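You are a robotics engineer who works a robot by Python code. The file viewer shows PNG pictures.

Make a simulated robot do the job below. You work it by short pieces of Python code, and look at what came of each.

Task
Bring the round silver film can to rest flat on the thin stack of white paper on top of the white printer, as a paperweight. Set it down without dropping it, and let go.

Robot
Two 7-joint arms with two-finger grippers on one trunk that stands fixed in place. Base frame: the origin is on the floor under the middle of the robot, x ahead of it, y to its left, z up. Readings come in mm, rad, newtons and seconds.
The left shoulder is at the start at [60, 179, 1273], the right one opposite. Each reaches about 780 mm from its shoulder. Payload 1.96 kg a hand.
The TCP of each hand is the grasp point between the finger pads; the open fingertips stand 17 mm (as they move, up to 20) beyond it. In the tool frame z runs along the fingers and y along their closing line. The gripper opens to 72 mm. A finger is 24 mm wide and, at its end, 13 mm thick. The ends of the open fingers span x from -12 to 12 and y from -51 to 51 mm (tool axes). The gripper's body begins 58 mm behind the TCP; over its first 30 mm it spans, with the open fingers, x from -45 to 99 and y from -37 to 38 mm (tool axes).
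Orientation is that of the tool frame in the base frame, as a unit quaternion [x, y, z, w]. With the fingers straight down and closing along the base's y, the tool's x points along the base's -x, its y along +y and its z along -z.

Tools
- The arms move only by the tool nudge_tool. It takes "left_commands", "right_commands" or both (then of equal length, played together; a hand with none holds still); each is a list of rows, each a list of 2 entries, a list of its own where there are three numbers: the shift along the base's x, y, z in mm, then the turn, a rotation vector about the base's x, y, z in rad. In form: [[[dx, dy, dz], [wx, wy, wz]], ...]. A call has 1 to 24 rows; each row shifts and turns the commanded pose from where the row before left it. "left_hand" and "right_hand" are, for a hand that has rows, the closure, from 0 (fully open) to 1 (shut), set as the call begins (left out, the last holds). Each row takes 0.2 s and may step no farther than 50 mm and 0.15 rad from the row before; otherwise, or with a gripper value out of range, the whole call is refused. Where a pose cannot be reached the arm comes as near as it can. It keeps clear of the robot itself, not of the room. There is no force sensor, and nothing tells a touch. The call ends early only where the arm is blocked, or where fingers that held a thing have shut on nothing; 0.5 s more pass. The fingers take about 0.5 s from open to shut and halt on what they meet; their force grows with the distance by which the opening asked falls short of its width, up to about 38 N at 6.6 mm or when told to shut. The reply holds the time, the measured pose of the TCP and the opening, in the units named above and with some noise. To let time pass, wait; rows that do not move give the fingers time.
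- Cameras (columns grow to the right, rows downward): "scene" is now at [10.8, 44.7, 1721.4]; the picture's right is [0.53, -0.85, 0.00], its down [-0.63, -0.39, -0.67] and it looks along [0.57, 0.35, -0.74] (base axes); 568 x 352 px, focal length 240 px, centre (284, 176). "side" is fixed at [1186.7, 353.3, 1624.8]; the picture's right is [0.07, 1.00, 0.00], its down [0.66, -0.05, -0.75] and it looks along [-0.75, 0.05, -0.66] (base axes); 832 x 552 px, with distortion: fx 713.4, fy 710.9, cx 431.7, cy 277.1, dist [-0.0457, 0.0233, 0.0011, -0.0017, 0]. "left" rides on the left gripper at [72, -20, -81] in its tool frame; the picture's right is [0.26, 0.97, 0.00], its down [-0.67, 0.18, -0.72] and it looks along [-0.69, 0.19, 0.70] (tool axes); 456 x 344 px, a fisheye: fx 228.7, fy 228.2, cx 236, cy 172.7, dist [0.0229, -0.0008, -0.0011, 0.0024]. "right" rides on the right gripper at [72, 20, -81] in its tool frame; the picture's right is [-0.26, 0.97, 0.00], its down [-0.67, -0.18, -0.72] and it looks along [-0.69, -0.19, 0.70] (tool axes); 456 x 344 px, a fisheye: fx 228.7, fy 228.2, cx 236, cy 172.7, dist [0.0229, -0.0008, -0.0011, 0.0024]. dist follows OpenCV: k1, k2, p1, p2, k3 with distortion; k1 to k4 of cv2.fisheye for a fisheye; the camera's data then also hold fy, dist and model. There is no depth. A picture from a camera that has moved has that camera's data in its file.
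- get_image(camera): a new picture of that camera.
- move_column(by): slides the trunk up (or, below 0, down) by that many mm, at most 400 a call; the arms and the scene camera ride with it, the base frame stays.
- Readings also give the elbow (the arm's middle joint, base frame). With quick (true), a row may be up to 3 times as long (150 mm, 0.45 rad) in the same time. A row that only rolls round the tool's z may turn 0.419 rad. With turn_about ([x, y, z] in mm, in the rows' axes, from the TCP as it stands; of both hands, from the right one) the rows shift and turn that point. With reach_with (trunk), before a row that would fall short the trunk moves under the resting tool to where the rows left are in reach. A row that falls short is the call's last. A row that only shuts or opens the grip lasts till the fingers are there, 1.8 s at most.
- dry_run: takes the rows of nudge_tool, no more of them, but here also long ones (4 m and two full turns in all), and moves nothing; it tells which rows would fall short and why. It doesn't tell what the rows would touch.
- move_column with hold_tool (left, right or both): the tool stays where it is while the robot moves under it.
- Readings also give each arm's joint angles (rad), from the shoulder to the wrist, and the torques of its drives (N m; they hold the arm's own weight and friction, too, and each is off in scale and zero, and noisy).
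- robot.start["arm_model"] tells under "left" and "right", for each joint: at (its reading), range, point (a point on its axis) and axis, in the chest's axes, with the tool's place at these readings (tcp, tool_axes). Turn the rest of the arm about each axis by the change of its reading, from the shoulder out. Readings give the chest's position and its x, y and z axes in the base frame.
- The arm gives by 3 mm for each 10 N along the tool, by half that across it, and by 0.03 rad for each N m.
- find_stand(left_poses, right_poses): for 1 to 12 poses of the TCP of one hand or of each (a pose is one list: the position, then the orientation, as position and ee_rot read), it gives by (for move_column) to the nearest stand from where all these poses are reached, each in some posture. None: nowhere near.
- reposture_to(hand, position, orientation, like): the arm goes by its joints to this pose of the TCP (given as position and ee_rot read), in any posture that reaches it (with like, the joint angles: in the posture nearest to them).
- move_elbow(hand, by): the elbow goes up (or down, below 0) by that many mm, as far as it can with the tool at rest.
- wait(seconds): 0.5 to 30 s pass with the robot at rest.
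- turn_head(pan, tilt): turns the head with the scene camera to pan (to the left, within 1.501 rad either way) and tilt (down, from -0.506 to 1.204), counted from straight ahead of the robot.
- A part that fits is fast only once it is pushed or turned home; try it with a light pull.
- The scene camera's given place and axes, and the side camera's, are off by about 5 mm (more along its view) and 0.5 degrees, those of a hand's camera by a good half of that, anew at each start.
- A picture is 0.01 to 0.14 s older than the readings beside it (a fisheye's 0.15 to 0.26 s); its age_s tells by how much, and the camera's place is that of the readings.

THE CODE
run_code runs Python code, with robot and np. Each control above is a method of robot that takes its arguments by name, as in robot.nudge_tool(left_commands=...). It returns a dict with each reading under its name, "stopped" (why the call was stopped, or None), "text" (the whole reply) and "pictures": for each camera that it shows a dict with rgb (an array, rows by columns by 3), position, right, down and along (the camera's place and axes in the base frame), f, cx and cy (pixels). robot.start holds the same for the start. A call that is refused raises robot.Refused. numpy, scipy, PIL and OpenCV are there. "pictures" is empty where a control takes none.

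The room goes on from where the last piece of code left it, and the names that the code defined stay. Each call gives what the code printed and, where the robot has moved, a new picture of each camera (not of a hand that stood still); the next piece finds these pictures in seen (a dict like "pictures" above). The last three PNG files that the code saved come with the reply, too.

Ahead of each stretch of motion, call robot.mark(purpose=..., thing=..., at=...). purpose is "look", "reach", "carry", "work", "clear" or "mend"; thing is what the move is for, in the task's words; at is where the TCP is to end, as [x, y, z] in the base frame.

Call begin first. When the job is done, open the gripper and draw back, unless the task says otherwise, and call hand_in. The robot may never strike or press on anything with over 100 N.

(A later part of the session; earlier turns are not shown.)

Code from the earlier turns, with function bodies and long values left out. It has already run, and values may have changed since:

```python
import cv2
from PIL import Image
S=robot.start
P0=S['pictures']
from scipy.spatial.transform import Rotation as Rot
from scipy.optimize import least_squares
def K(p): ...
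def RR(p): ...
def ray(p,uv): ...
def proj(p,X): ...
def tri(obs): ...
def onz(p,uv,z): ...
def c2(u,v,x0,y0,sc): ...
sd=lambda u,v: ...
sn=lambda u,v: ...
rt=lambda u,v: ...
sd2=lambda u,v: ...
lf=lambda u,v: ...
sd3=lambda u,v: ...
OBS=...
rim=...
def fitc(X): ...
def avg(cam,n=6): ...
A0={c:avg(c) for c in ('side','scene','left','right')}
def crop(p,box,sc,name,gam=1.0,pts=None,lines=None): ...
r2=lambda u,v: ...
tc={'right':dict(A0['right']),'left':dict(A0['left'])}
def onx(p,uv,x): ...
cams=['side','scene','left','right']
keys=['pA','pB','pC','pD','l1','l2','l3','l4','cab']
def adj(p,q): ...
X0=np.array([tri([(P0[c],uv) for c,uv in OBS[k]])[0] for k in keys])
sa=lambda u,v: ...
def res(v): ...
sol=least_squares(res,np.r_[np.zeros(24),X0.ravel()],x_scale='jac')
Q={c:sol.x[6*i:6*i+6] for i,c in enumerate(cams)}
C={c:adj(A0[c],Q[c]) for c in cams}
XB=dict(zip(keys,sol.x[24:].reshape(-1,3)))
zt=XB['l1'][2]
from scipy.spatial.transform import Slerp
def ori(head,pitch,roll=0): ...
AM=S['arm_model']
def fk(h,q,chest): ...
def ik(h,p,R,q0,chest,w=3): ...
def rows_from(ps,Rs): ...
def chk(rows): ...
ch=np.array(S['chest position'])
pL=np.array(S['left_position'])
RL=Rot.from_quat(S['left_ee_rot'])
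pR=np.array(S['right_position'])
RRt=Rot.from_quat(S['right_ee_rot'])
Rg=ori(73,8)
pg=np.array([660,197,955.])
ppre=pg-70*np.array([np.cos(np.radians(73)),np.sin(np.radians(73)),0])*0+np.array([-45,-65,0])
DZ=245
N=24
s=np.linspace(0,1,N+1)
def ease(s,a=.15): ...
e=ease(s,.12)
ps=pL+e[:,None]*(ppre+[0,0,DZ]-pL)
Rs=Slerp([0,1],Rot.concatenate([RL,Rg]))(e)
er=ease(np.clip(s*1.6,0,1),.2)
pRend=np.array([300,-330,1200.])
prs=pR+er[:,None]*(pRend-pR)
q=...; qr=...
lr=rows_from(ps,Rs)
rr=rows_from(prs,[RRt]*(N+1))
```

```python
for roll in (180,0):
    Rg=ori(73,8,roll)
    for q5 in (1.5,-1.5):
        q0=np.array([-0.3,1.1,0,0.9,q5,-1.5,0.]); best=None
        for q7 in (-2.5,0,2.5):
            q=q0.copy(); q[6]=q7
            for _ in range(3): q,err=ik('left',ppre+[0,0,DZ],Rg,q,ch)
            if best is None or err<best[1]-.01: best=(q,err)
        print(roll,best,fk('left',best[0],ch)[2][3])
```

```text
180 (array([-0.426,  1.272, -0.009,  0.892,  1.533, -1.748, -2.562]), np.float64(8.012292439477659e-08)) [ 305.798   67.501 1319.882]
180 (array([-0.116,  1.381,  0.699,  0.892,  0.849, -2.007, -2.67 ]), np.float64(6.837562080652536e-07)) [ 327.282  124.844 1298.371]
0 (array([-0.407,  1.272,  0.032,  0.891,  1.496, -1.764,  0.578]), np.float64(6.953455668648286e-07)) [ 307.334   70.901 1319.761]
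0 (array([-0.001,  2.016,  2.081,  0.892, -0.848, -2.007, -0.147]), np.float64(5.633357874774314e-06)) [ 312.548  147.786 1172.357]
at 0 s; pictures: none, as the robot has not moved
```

```python
Rg=ori(73,8,180)
ppre=np.array([632,135,955.])
q0=np.array(S['left_joint angles']); q1=np.array([-0.42,1.27,0,0.89,1.5,-1.75,-2.56])
for _ in range(3): q1,err=ik('left',ppre+[0,0,DZ],Rg,q1,ch)
print(q1,err, ik('left',pg,Rg,q1,ch-[0,0,DZ]))
e=ease(s,.12)
F=[fk('left',q0+t*(q1-q0),ch) for t in e]
ps=np.array([f[0] for f in F]); Rs=[f[1] for f in F]
print(ps.round(0)[::3],chk(rows_from(ps,Rs)))
# Cartesian: wrist from joint path blended, slerp orientation
Rs=Slerp([0,1],Rot.concatenate([RL,Rg]))(e); print(np.linalg.norm((Rg*RL.inv()).as_rotvec()))
ep=1-(1-e)**1.5
ps=pL+np.c_[ep,e,e]*(ppre+[0,0,DZ]-pL)
q=q0.copy(); qr=np.array(S['right_joint angles'])
def dense(P): return np.vstack([np.linspace(P[i],P[i+1],10) for i in range(len(P)-1)])
pRend=np.array([340,-290,1190.]); er=ease(np.clip(s*1.4,0,1),.2); prs=pR+er[:,None]*(pRend-pR)
for i in range(N+1):
    q,err=ik('left',ps[i],Rs[i],q,ch); a,_,pts=fk('left',q,ch)
    qr,e2=ik('right',prs[i],RRt,qr,ch); b,_,pr_=fk('right',qr,ch)
    d=np.linalg.norm(dense(np.vstack([pts,a]))[:,None]-dense(np.vstack([pr_,b]))[None],axis=2).min()
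    print(i,q.round(2),round(err,1),pts[3].round(0),ps[i].round(0),round(d))
lr=rows_from(ps,Rs); rr=rows_from(prs,[RRt]*(N+1)); print(chk(lr),chk(rr))
print(robot.dry_run(left_commands=lr,right_commands=rr)['text'])
```

```text
[-0.405  1.36  -0.     0.72   1.502 -1.732 -2.647] 5.832182327354487e-07 (array([-0.296,  1.404, -0.032,  0.637,  1.472, -1.613, -2.675]), np.float64(0.021880640082346147))
[[ 271.  376. 1203.]
 [ 349.  390. 1207.]
 [ 494.  393. 1229.]
 [ 613.  372. 1259.]
 [ 691.  334. 1284.]
 [ 725.  286. 1289.]
 [ 716.  231. 1270.]
 [ 669.  170. 1227.]
 [ 632.  135. 1200.]] (np.float64(50.47771489300166), np.float64(0.16472188735192148))
1.7316968080052582
0 [ 0.68 -0.07 -0.08  2.26 -0.01  0.95 -0.76] 0.0 [  72.  190. 1545.] [ 271.  378. 1202.] 288
1 [ 0.67 -0.07 -0.07  2.26 -0.02  0.94 -0.73] 0.0 [  72.  190. 1545.] [ 276.  376. 1202.] 289
2 [ 0.64 -0.07 -0.04  2.26 -0.05  0.91 -0.65] 0.0 [  74.  189. 1545.] [ 289.  370. 1202.] 293
3 [ 0.6  -0.06  0.02  2.26 -0.12  0.86 -0.52] 0.0 [  78.  188. 1545.] [ 310.  360. 1202.] 298
4 [ 0.55 -0.03  0.08  2.24 -0.22  0.83 -0.34] 0.0 [  85.  189. 1544.] [ 335.  349. 1202.] 306
5 [ 0.49  0.01  0.14  2.21 -0.35  0.81 -0.16] 0.0 [  96.  191. 1543.] [ 358.  337. 1202.] 308
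6 [ 0.43  0.06  0.18  2.17 -0.48  0.82  0.01] 0.0 [ 109.  193. 1541.] [ 381.  326. 1202.] 306
7 [ 0.36  0.12  0.2   2.12 -0.61  0.84  0.18] 0.0 [ 125.  195. 1537.] [ 404.  314. 1201.] 306
8 [ 0.29  0.19  0.21  2.07 -0.74  0.89  0.32] 0.0 [ 143.  194. 1532.] [ 425.  303. 1201.] 309
9 [ 0.22  0.26  0.22  2.01 -0.84  0.95  0.44] 0.0 [ 162.  192. 1526.] [ 446.  291. 1201.] 313
10 [-0.1   0.33 -0.06  1.94 -0.85  0.96  0.48] 0.1 [ 180.  168. 1518.] [ 466.  280. 1201.] 316
11 [-0.37  0.42 -0.32  1.86 -0.82  0.96  0.49] 0.1 [ 195.  138. 1507.] [ 486.  268. 1201.] 314
12 [-0.56  0.53 -0.5   1.78 -0.77  0.96  0.49] 0.1 [ 208.  106. 1491.] [ 504.  257. 1201.] 297
13 [-0.7   0.66 -0.66  1.7  -0.69  0.96  0.46] 0.1 [ 218.   74. 1470.] [ 522.  245. 1201.] 280
14 [-0.81  0.81 -0.8   1.61 -0.59  0.96  0.41] 0.1 [ 226.   42. 1442.] [ 539.  234. 1201.] 266
15 [-0.9   0.98 -0.96  1.52 -0.43  0.96  0.33] 0.1 [ 230.   11. 1406.] [ 555.  222. 1201.] 252
16 [-1.    1.25 -1.21  1.43 -0.1   0.96  0.15] 0.8 [ 230.  -22. 1348.] [ 570.  211. 1201.] 231
17 [-1.02  1.38 -1.31  1.38 -0.    0.96  0.11] 9.0 [ 229.  -32. 1315.] [ 583.  199. 1201.] 224
18 [-1.03  1.46 -1.35  1.34 -0.    0.96  0.12] 17.7 [ 230.  -35. 1295.] [ 596.  187. 1200.] 222
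19 [-1.03  1.54 -1.4   1.31 -0.    0.96  0.14] 26.4 [ 230.  -36. 1276.] [ 607.  176. 1200.] 221
20 [-1.04  1.61 -1.44  1.28 -0.    0.96  0.15] 34.8 [ 229.  -36. 1258.] [ 617.  164. 1200.] 220
21 [-1.04  1.68 -1.49  1.25 -0.    0.96  0.15] 42.7 [ 227.  -36. 1241.] [ 625.  153. 1200.] 219
22 [-1.05  1.74 -1.53  1.24 -0.    0.96  0.16] 49.1 [ 225.  -35. 1227.] [ 630.  143. 1200.] 217
23 [-1.05  1.77 -1.55  1.23 -0.    0.96  0.16] 52.5 [ 223.  -34. 1219.] [ 632.  137. 1200.] 216
24 [-1.06  1.78 -1.56  1.23 -0.    0.96  0.16] 53.5 [ 222.  -34. 1216.] [ 632.  135. 1200.] 216
(np.float64(26.932999802186085), np.float64(0.0819932200760072)) (np.float64(25.988385869207193), np.float64(0.0))
left hand would fall short: row 17, 18, 19, 20, 21, 22, 23 (row 17: joint 6 at its end (1 is at the shoulder); short by 19.0 mm and 0.087 rad; no clear posture reaches the last pose from here; it does with the tool turned by [0.017, 0.035, -0.262] rad about the base axes; with reach_with the robot looks for a place from which the rows are in reach)
at 0 s; pictures: scene, side
```

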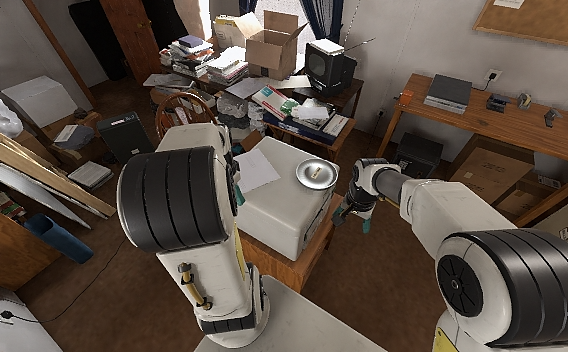

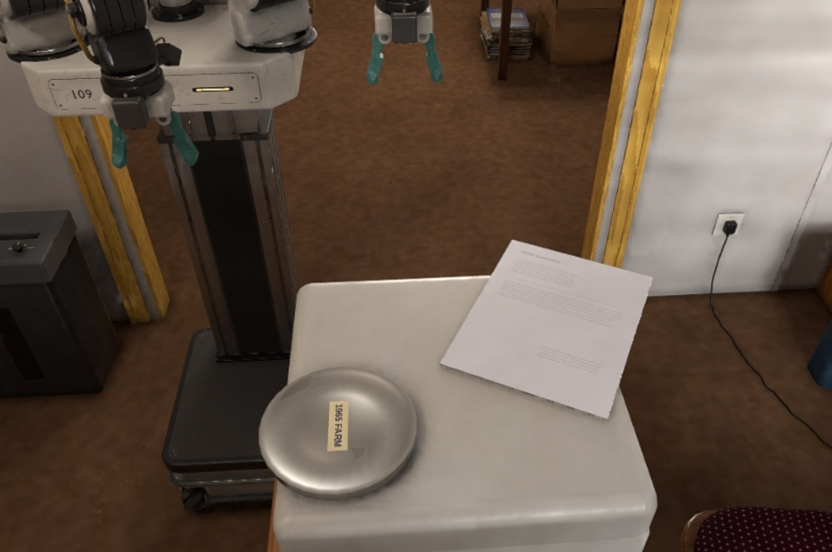

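```python
def pose(p,R): return [float(v) for v in p]+[float(v) for v in R.as_quat()]
for roll in (180,0):
  for hd in (73,65):
    Rg=ori(hd,8,roll)
    try: print(roll,hd,robot.find_stand(left_poses=[pose(ppre,Rg),pose(pg,Rg),pose([392,473,960],ori(30,8,roll))])['text'][:300])
    except Exception as ex: print('ex',ex)
    q1=np.array([-0.42,1.27,0,0.89,1.5,-1.75,-2.56 if roll else .58])
    for _ in range(3): q1,err=ik('left',ppre+[0,0,DZ],Rg,q1,ch)
    F=[fk('left',q0+t*(q1-q0),ch) for t in s]
    ps=np.array([f[0] for f in F]); Rs=[f[1] for f in F]; ps[0]=pL; Rs[0]=RL
    lr=rows_from(ps,Rs); print(chk(lr),robot.dry_run(left_commands=lr,right_commands=rr)['text'])
```

```text
180 73 by: None
(np.float64(44.98497937874768), np.float64(0.15515998883259202)) every row is in reach
180 65 by: None
(np.float64(41.014694194645195), np.float64(0.14431214782373347)) every row is in reach
0 73 by: None
(np.float64(44.994704285693444), np.float64(0.13557125804837022)) every row is in reach
0 65 by: None
(np.float64(41.01841374106433), np.float64(0.12917763063383317)) every row is in reach
at 0 s; pictures: scene, side
```

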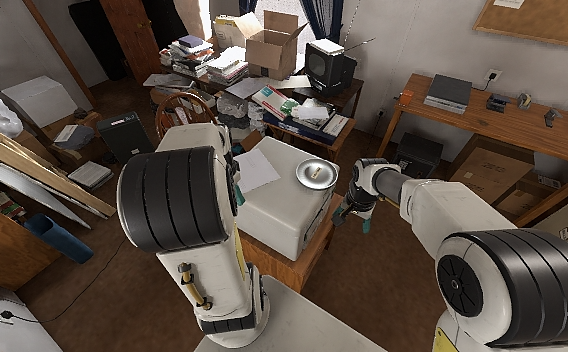

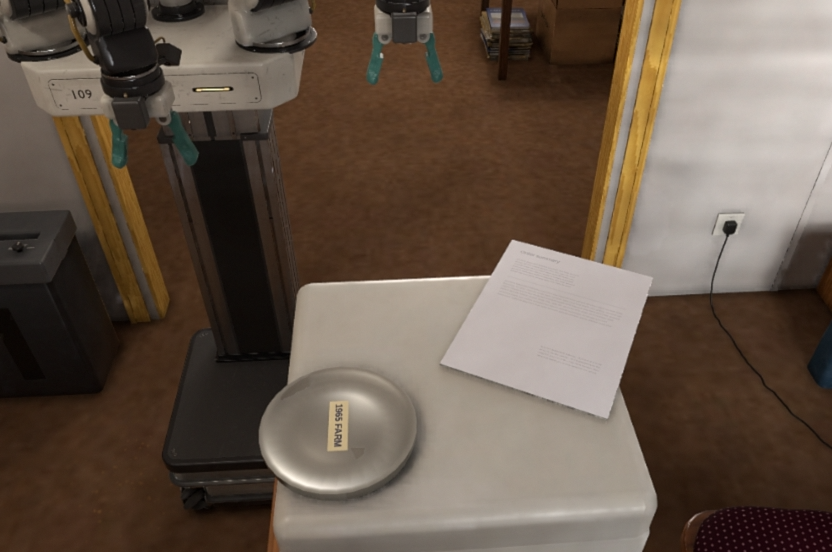

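```python
Rg=ori(73,8,180)
q1=np.array([-0.42,1.27,0,0.89,1.5,-1.75,-2.56])
for _ in range(3): q1,err=ik('left',ppre+[0,0,DZ],Rg,q1,ch)
pe=ppre+[0,0,DZ]; ctrl=np.array([575,320,1190.])
def path1(ts):
    ps=[];Rs=[];qs=[]
    for t in ts:
        P=(1-t)**2*pL+2*t*(1-t)*ctrl+t*t*pe
        qq=q0+t*(q1-q0)
        def f(v):
            a=qq.copy(); a[[0,1,3]]=v; return fk('left',a,ch)[0]-P
        qq[[0,1,3]]=least_squares(f,qq[[0,1,3]]).x
        ps.append(P);Rs.append(fk('left',qq,ch)[1]);qs.append(qq)
    Rs[0]=RL
    return np.array(ps),Rs,np.array(qs)
ps,Rs,qs=path1(ease(s,.12)); print(qs.round(2)[::2])
lr=rows_from(ps,Rs); print(chk(lr),robot.dry_run(left_commands=lr,right_commands=rr)['text'])
qr=np.array(S['right_joint angles']);D=[]
for i in range(N+1):
    a,_,pts=fk('left',qs[i],ch); qr,e2=ik('right',prs[i],RRt,qr,ch); b,_,pr_=fk('right',qr,ch)
    D.append(round(np.linalg.norm(dense(np.vstack([pts,a]))[:,None]-dense(np.vstack([pr_,b]))[None],axis=2).min()))
print(D)
W=[(pg,Rg),(pg+[0,0,110],Rg),([530,340,1065],ori(52,8,180)),([392,473,1040],ori(32,8,180)),([392,473,958],ori(32,8,180)),([362,455,958],ori(32,8,180)),([365,490,1000],ori(20,-15,180)),([450,520,1000],ori(20,-15,180))]
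P2=list(ps[::2])+[np.array(w[0])+[0,0,DZ] for w in W]; R2=Rs[::2]+[w[1] for w in W]
r2_=rows_from(list(prs[::2])+[prs[-1]]*len(W),[RRt]*len(P2))
print(robot.dry_run(left_commands=rows_from(P2,R2),right_commands=r2_)['text'])
q=q1
for p,R in W:
    for _ in range(2): q,err=ik('left',np.array(p)+[0,0,DZ],R,q,ch)
    print(q.round(2),round(err,1))
```

```text
[[ 0.68 -0.07 -0.08  2.26 -0.01  0.95 -0.75]
 [ 0.65 -0.08 -0.08  2.28  0.04  0.86 -0.81]
 [ 0.57 -0.08 -0.07  2.32  0.18  0.62 -0.98]
 [ 0.47 -0.04 -0.06  2.34  0.32  0.37 -1.16]
 [ 0.35  0.03 -0.06  2.33  0.46  0.12 -1.34]
 [ 0.22  0.12 -0.05  2.31  0.6  -0.14 -1.52]
 [ 0.09  0.24 -0.04  2.25  0.75 -0.39 -1.7 ]
 [-0.04  0.37 -0.03  2.16  0.89 -0.65 -1.88]
 [-0.16  0.53 -0.03  2.02  1.03 -0.9  -2.06]
 [-0.26  0.72 -0.02  1.81  1.18 -1.15 -2.24]
 [-0.34  0.94 -0.01  1.5   1.32 -1.41 -2.42]
 [-0.39  1.21 -0.    1.02  1.45 -1.64 -2.58]
 [-0.41  1.36 -0.    0.72  1.5  -1.73 -2.65]]
(np.float64(27.34140239893874), np.float64(0.13748183679215634)) every row is in reach
[288, 290, 293, 300, 309, 319, 329, 338, 347, 356, 357, 357, 357, 357, 357, 356, 353, 350, 346, 342, 337, 333, 327, 322, 321]
every row is in reach
[-0.3   1.4  -0.03  0.64  1.47 -1.61 -2.67] 0.0
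[-0.3   1.14 -0.04  0.76  1.47 -1.59 -2.81] 0.0
[-0.08  0.39 -0.13  2.09  0.93 -1.25 -2.05] 0.0
[ 0.37  0.27 -0.48  2.47 -0.27 -1.32 -1.33] 0.0
[ 0.44  0.63 -0.39  2.4  -0.17 -1.6  -1.32] 0.0
[ 0.45  0.6  -0.42  2.52 -0.2  -1.7  -1.33] 0.0
[ 0.49  0.2  -0.61  2.38 -0.95 -0.99 -1.  ] 0.0
[ 0.44  0.41 -0.52  2.09 -0.82 -0.89 -0.91] 0.0
at 0 s; pictures: scene, side
```

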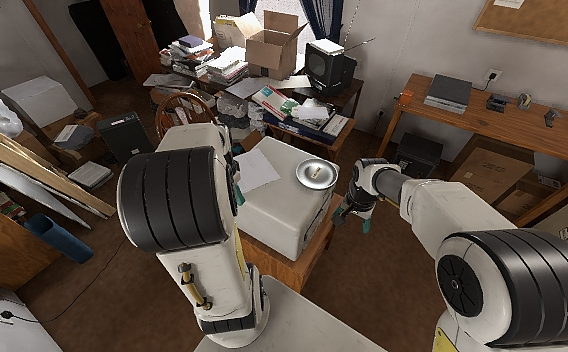

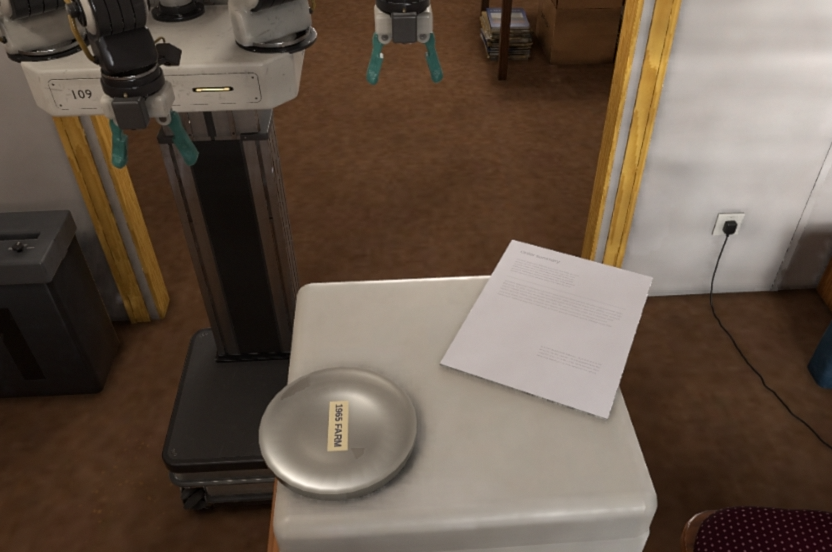

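```python
robot.mark(purpose="reach",thing="round silver film can",at=[float(v) for v in pe])
r=robot.nudge_tool(left_commands=lr,right_commands=rr,left_hand=0.35)
print(r['text']); print((Rot.from_quat(r['left_ee_rot'])*Rg.inv()).as_rotvec())
```

```text
time: 6.1
left_position: [631.4, 132.4, 1202.0]
left_ee_rot: [0.099, 0.649, 0.747, 0.11]
left_grip_width: 47.0
left_joint angles: [-0.459, 1.342, -0.127, 0.752, 1.62, -1.693, -2.635]
left_joint torques: [0.21, -16.77, -1.62, -5.82, -1.04, -0.58, -0.02]
left_elbow: [302.4, 61.8, 1300.3]
right_position: [339.7, -292.9, 1191.3]
right_ee_rot: [0.001, 1.0, 0.001, -0.001]
right_grip_width: 71.9
right_joint angles: [-0.101, -0.014, -0.489, 2.239, -0.009, 0.915, -0.384]
right_joint torques: [0.08, -6.73, 0.12, -6.4, 0.05, 0.0, -0.05]
right_elbow: [91.5, -190.6, 1544.2]
left joints allow a turn about the tool's z of: [0.349, -5.585]
right joints allow a turn about the tool's z of: [3.316, -2.618]
trunk travel left (down, up): [-818.0, 172.0]
chest position: [2.6, -1.0, 1274.1]
chest axes: [[1.0, 0.0, -0.0018], [0.0, 1.0, 0.0008], [0.0018, -0.0008, 1.0]]
head pan, tilt: [0.555, 0.838]
[ 0.001  0.005 -0.   ]
at 6 s; pictures: scene, right, left, side
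```

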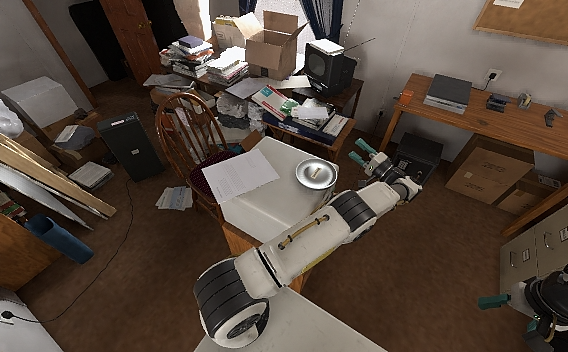

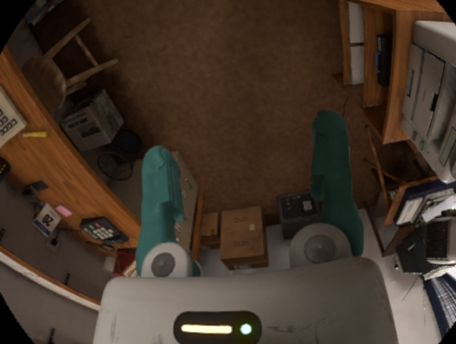

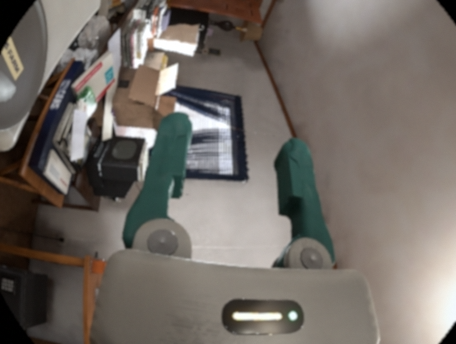

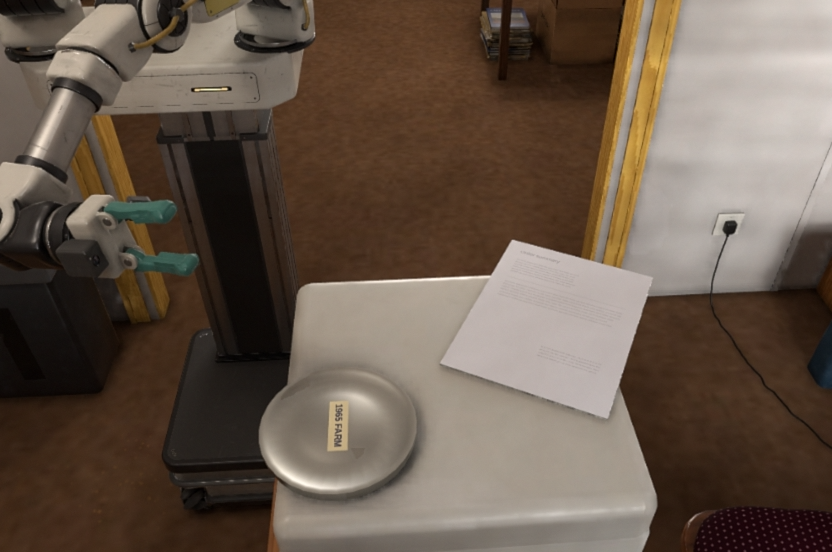

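```python
A1={c:avg(c,4) for c in ('side','scene','left','right')}; r1=r
robot.mark(purpose="reach",thing="round silver film can",at=[631,133,957])
r=robot.move_column(by=-245); print(r['text']); rr2=r
A2={c:avg(c,6) for c in ('side','scene','left','right')}
def circ(c,z,R=89.5):
    a=np.linspace(0,2*np.pi,90); return np.c_[c[0]+R*np.cos(a),c[1]+R*np.sin(a),np.full(90,z)]
crop(A2['left'],(100,0,380,220),5,'a.png',.8,lines=[circ((677,281),965),circ((677,281),950)])
crop(A2['right'],(300,150,456,344),6,'b.png',.8)
```

```text
time: 9.4
left_position: [630.7, 133.2, 956.2]
left_ee_rot: [0.099, 0.649, 0.747, 0.11]
left_grip_width: 47.0
left_joint angles: [-0.464, 1.337, -0.138, 0.757, 1.63, -1.689, -2.635]
left_joint torques: [-0.18, -17.76, -1.81, -5.67, -1.1, -0.66, 0.07]
left_elbow: [305.1, 63.0, 1057.9]
right_position: [341.1, -293.2, 947.5]
right_ee_rot: [0.001, 1.0, 0.001, -0.001]
right_grip_width: 71.9
right_joint angles: [-0.143, -0.017, -0.531, 2.234, -0.01, 0.923, -0.38]
right_joint torques: [-0.06, -6.69, -0.08, -6.16, -0.03, -0.03, -0.06]
right_elbow: [85.9, -189.7, 1300.1]
trunk travel left (down, up): [-573.0, 417.0]
chest position: [2.3, -1.9, 1027.8]
chest axes: [[1.0, 0.0, -0.002], [0.0, 1.0, 0.0009], [0.002, -0.0009, 1.0]]
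head pan, tilt: [0.555, 0.838]
at 9 s; pictures: scene, right, left, side, a.png, b.png
```

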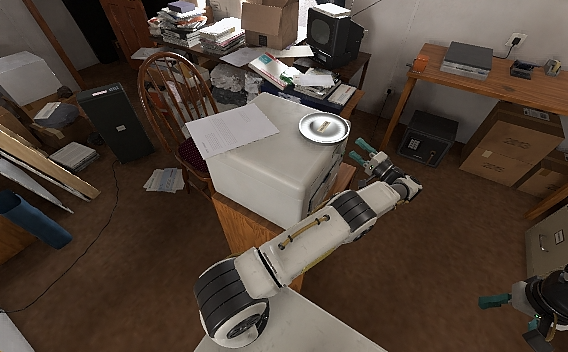

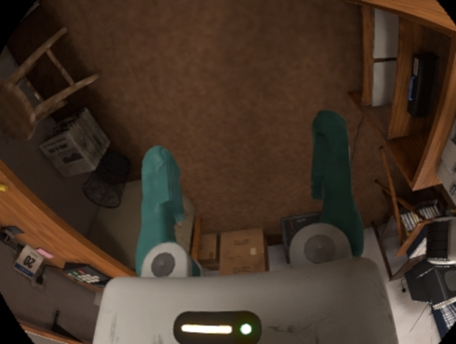

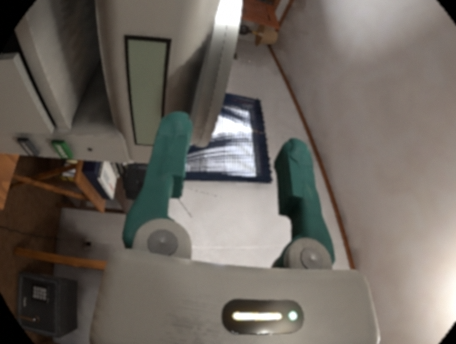

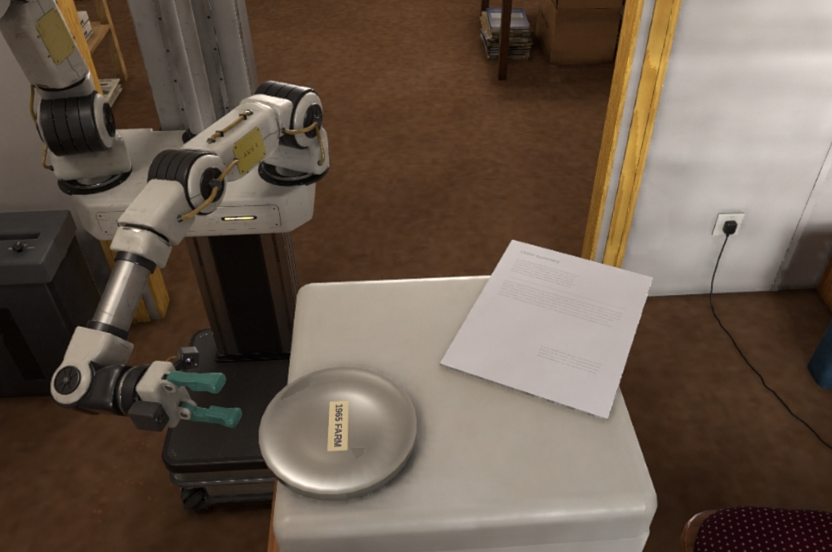

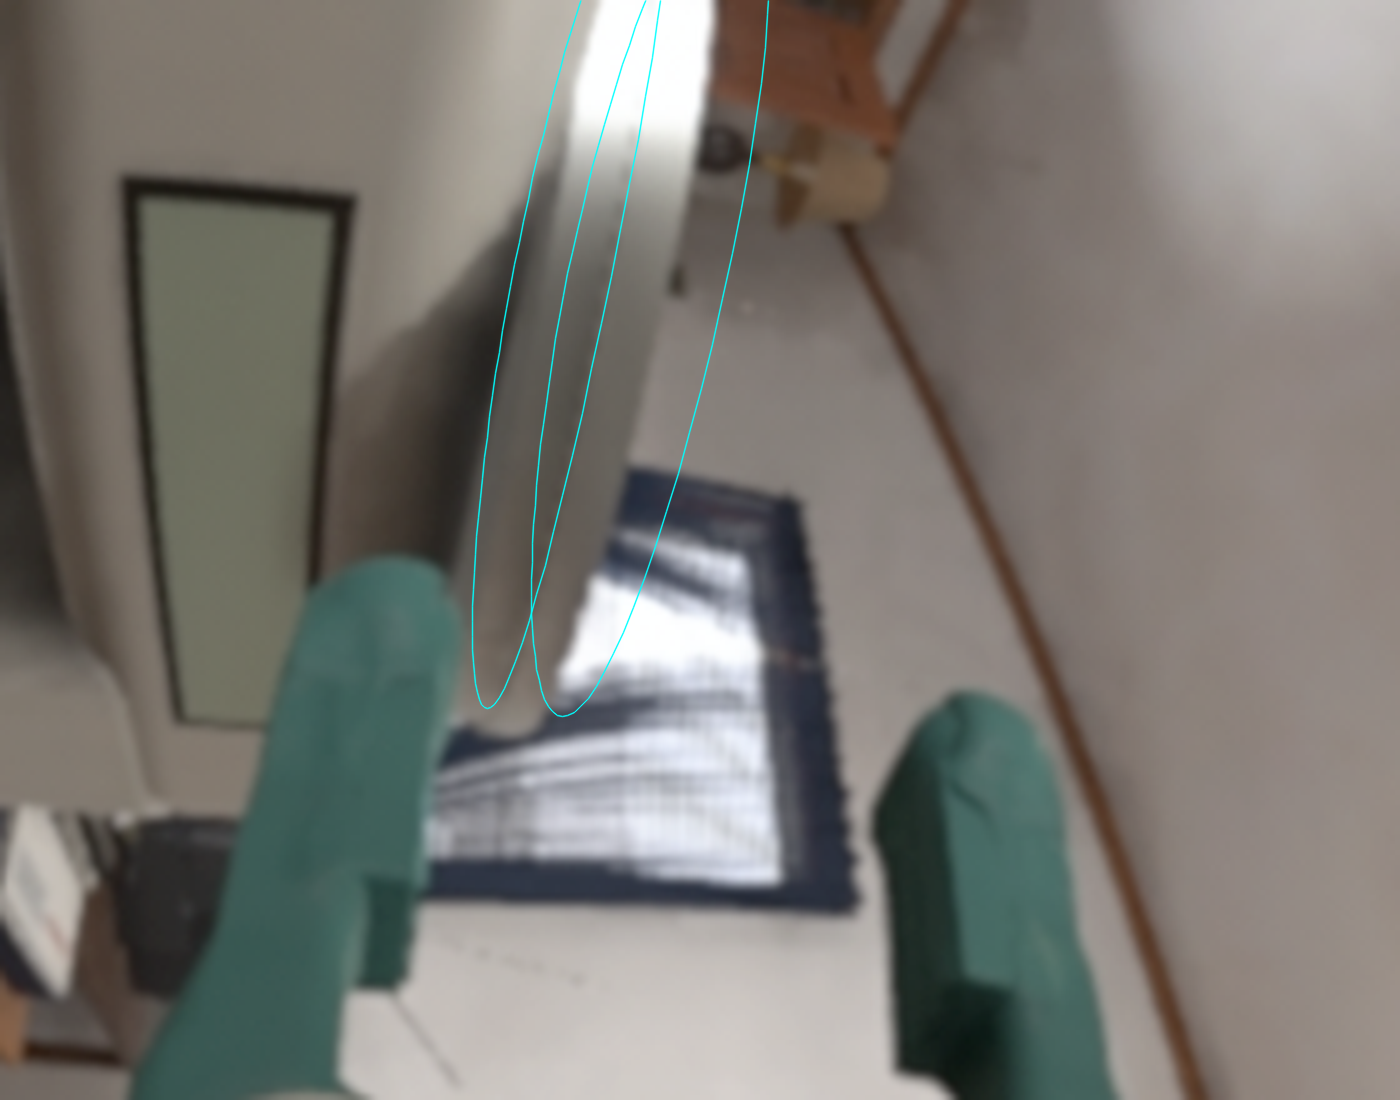

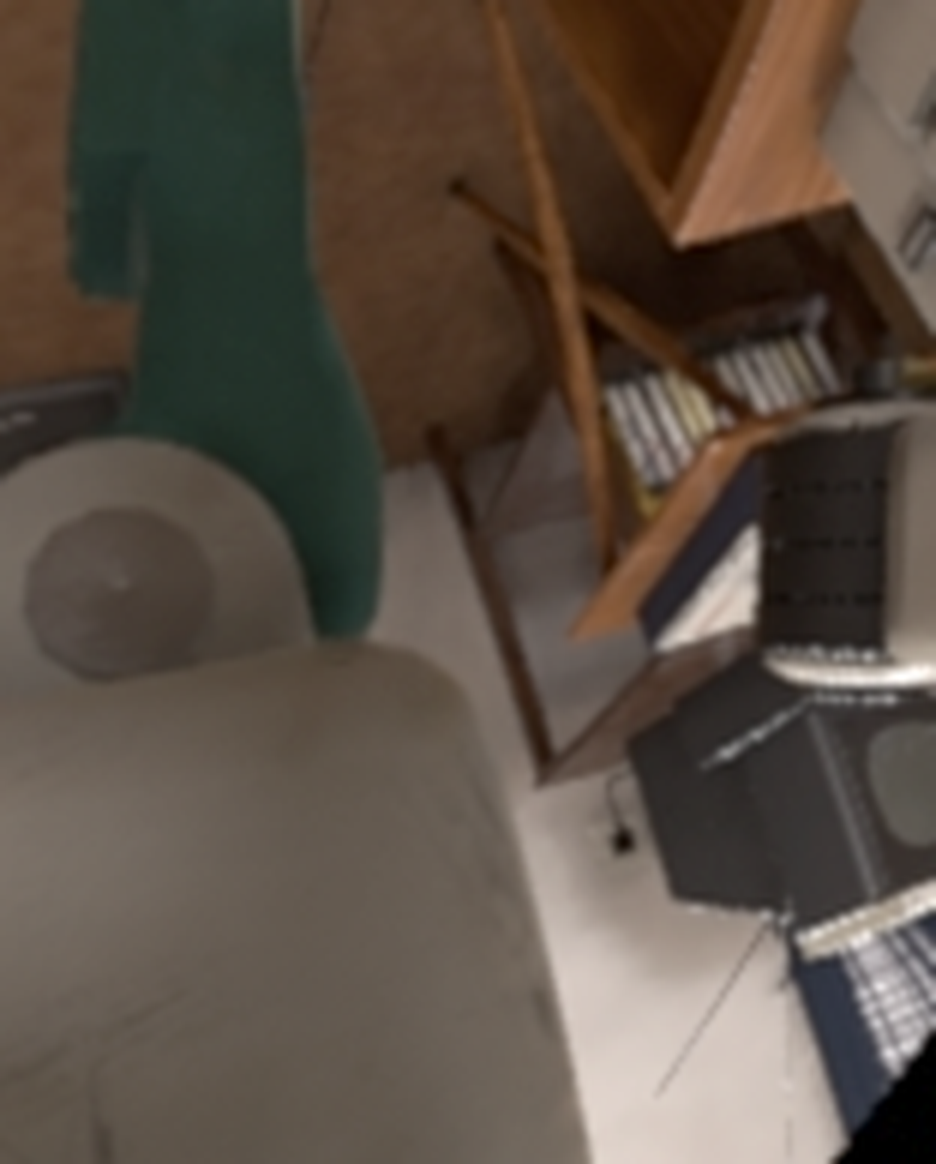

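```python
l5=lambda u,v:c2(u,v,100,0,5)
def toolcam(p,rd,h='left'):
    o=dict(p);R=Rot.from_quat(rd[h+'_ee_rot']).as_matrix(); t=np.array(rd[h+'_position'])
    for k in ('right','down','along'): o[k]=R.T@p[k]
    o['position']=R.T@(p['position']-t); return o
g=robot.get_image(camera='left'); print(g.keys()); print(toolcam(g['pictures']['left'],g)['position'],toolcam(A2['left'],rr2)['position'])
FO=[('left',0,(1,-1),lf(252,972)),('left',0,(1,1),lf(846,1032)),('left',1,(1,-1),lf(271,693)),('left',1,(-1,-1),lf(266,784)),('left',1,(1,1),lf(822,797)),('left',1,(-1,1),lf(760,875)),
('right',0,(1,-1),r2(172,698)),('right',0,(1,1),r2(800,634)),('right',1,(1,-1),r2(195,445)),('right',1,(-1,-1),r2(256,520)),('right',1,(1,1),r2(772,341)),('right',1,(-1,1),r2(768,436)),
('left',2,(1,-1),l5(420,880)),('left',2,(-1,-1),l5(406,988)),('left',2,(1,1),l5(962,980)),('left',2,(-1,1),l5(897,1068))]
def resf(v):
    Cc={'left':adj(tc['left'],v[:6]),'right':adj(tc['right'],v[6:12])}; X=v[12:].reshape(-1,3)
    r=list(v[:3]/2.)+list(v[3:6]/.004)+list(v[6:9]/2.)+list(v[9:12]/.004)
    for c,i,sg,uv in FO: r+=list((proj(Cc[c],X[i]*[sg[0],sg[1],1])[0]-uv)/.6)
    return np.array(r)
sf=least_squares(resf,np.r_[np.zeros(12),15,22,-56,7,28,-25,7,22,-25],x_scale='jac'); print(sf.cost,sf.x.reshape(-1,3))
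print(adj(tc['left'],sf.x[:6])['position'],adj(tc['right'],sf.x[6:12])['position'])
def tw(rd,X,h='left'): return np.array(rd[h+'_position'])+Rot.from_quat(rd[h+'_ee_rot']).apply(np.array(X,float))
G=sf.x[12:].reshape(-1,3)
fp=[G[0]*[-1,1,1],G[0]*[-1,-1,1],G[2]*[-1,-1,1],G[2]*[1,-1,1],G[2]*[-1,1,1],[0,-25,19.5],[0,25,19.5],[0,-23.5,0]]
crop(A2['side'],(140,340,300,460),8,'a.png',.8,pts=None)
crop(adj(A2['side'],Q['side']),(140,340,300,460),8,'a.png',.8,pts=tw(rr2,fp))
crop(adj(A1['side'],Q['side']),(70,180,230,300),8,'b.png',.8,pts=tw(r1,fp))
crop(A1['left'],(0,0,130,170),7,'c.png',.8,lines=[circ((677,281),960)])
```

```text
dict_keys(['stopped', 'text', 'taken', 'pictures'])
Traceback (most recent call last):
  File "code13", line 7, in <module>
    g=robot.get_image(camera='left'); print(g.keys()); print(toolcam(g['pictures']['left'],g)['position'],toolcam(A2['left'],rr2)['position'])
                                                             ~~~~~~~^^^^^^^^^^^^^^^^^^^^^^^^^
  File "code13", line 4, in toolcam
    o=dict(p);R=Rot.from_quat(rd[h+'_ee_rot']).as_matrix(); t=np.array(rd[h+'_position'])
                              ~~^^^^^^^^^^^^^
KeyError: 'left_ee_rot'
at 9 s; pictures: none, as the robot has not moved
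```

```python
print(g['text'],toolcam(A2['left'],rr2)['position'],toolcam(A1['left'],r1)['position'],toolcam(A0['left'],S)['position'])
FO=[('left',0,(1,-1),lf(252,972)),('left',0,(1,1),lf(846,1032)),('left',1,(1,-1),lf(271,693)),('left',1,(-1,-1),lf(266,784)),('left',1,(1,1),lf(822,797)),('left',1,(-1,1),lf(760,875)),
('right',0,(1,-1),r2(172,698)),('right',0,(1,1),r2(800,634)),('right',1,(1,-1),r2(195,445)),('right',1,(-1,-1),r2(256,520)),('right',1,(1,1),r2(772,341)),('right',1,(-1,1),r2(768,436)),
('left',2,(1,-1),l5(420,880)),('left',2,(-1,-1),l5(406,988)),('left',2,(1,1),l5(962,980)),('left',2,(-1,1),l5(897,1068))]
def resf(v):
    Cc={'left':adj(tc['left'],v[:6]),'right':adj(tc['right'],v[6:12])}; X=v[12:].reshape(-1,3)
    r=list(v[:3]/2.)+list(v[3:6]/.004)+list(v[6:9]/2.)+list(v[9:12]/.004)
    for c,i,sg,uv in FO: r+=list((proj(Cc[c],X[i]*[sg[0],sg[1],1])[0]-uv)/.6)
    return np.array(r)
sf=least_squares(resf,np.r_[np.zeros(12),15,22,-56,7,28,-25,7,22,-25],x_scale='jac'); print(sf.cost,sf.x.reshape(-1,3))
print(adj(tc['left'],sf.x[:6])['position'],adj(tc['right'],sf.x[6:12])['position'])
def tw(rd,X,h='left'): return np.array(rd[h+'_position'])+Rot.from_quat(rd[h+'_ee_rot']).apply(np.array(X,float))
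G=sf.x[12:].reshape(-1,3)
fp=[G[0]*[-1,1,1],G[0]*[-1,-1,1],G[2]*[-1,-1,1],G[2]*[1,-1,1],G[2]*[-1,1,1],[0,-25,19.5],[0,25,19.5],[0,-23.5,0]]
crop(adj(A2['side'],Q['side']),(140,340,300,460),8,'a.png',.8,pts=tw(rr2,fp))
crop(adj(A1['side'],Q['side']),(70,180,230,300),8,'b.png',.8,pts=tw(r1,fp))
crop(A1['left'],(0,0,130,170),7,'c.png',.8,lines=[circ((677,281),960)])
```

```text
taken [ 71.23  -18.86  -79.079] [ 73.049 -19.936 -80.111] [ 72.759 -20.059 -79.515]
13.388379698888965 [[ -0.572   0.343  -1.612]
 [  0.003   0.     -0.005]
 [  0.905  -1.232   1.612]
 [ -0.001  -0.001   0.001]
 [  8.468  24.838 -51.383]
 [  7.405  28.655 -22.869]
 [  6.882  22.566 -22.079]]
[ 72.187 -19.716 -81.126] [ 70.601  17.028 -77.949]
at 9 s; pictures: a.png, b.png, c.png
```

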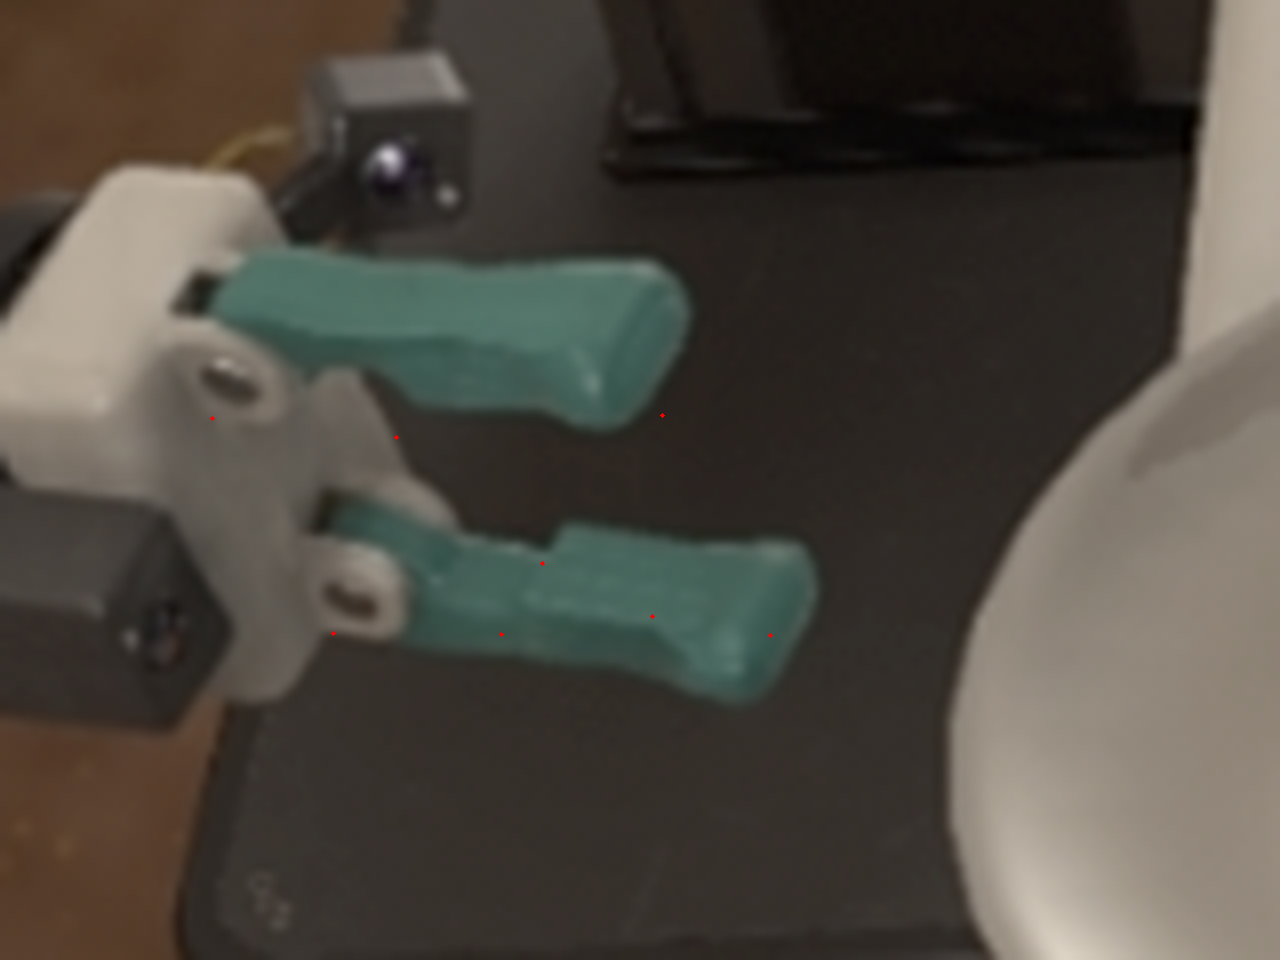

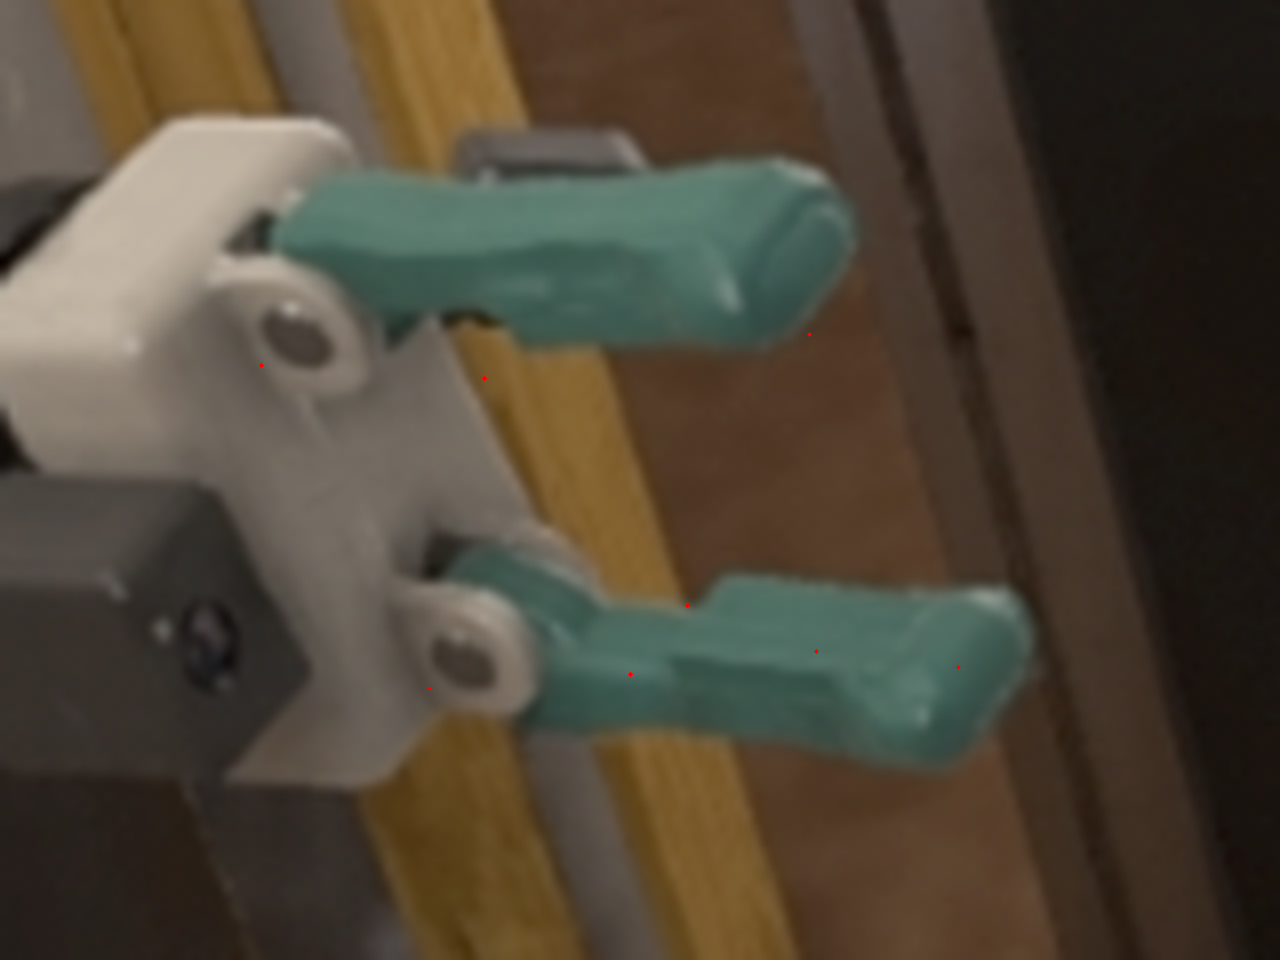

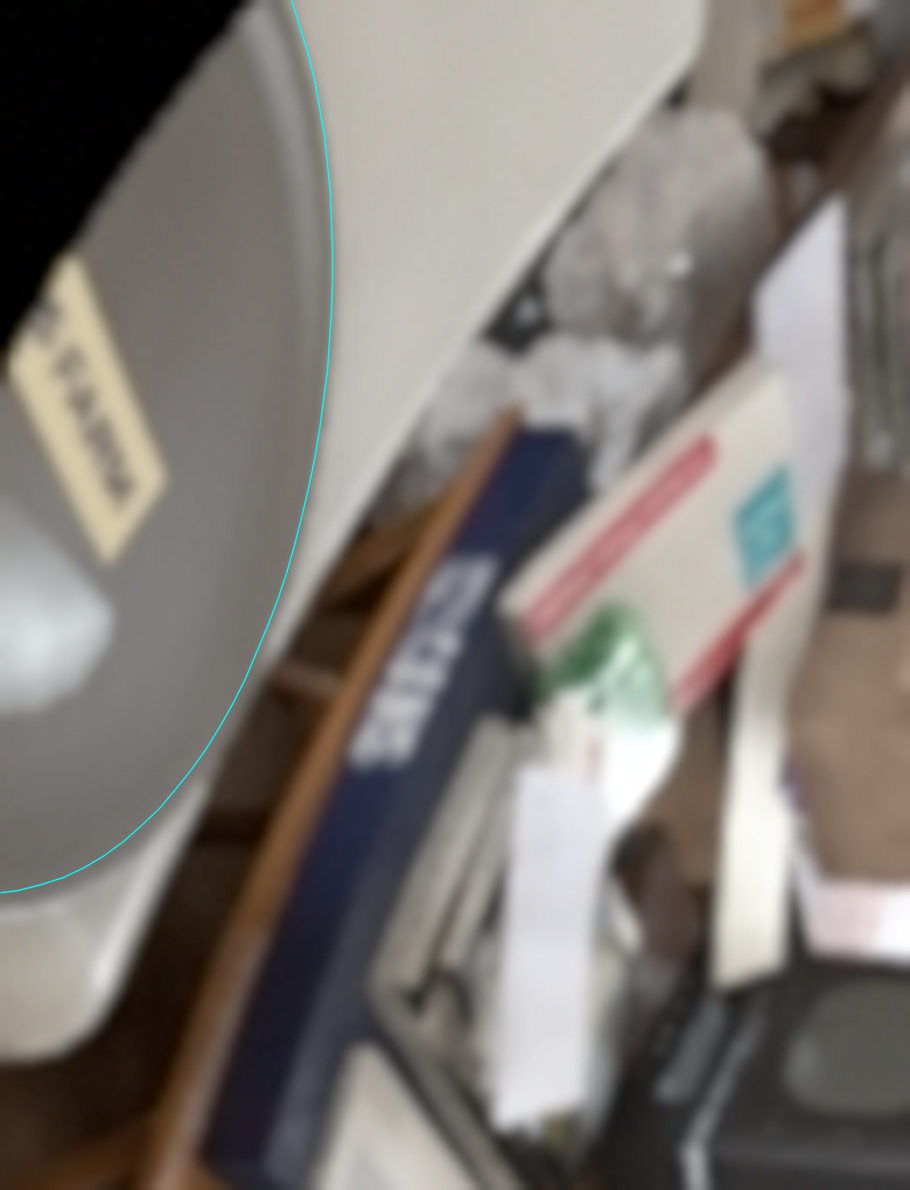

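```python
crop(A1['scene'],(190,125,350,245),8,'a.png',1.)
crop(A2['scene'],(175,85,385,215),7,'b.png',1.)
crop(A1['right'],(370,10,456,190),7,'c.png',.8)
```

```text
at 9 s; pictures: a.png, b.png, c.png
```

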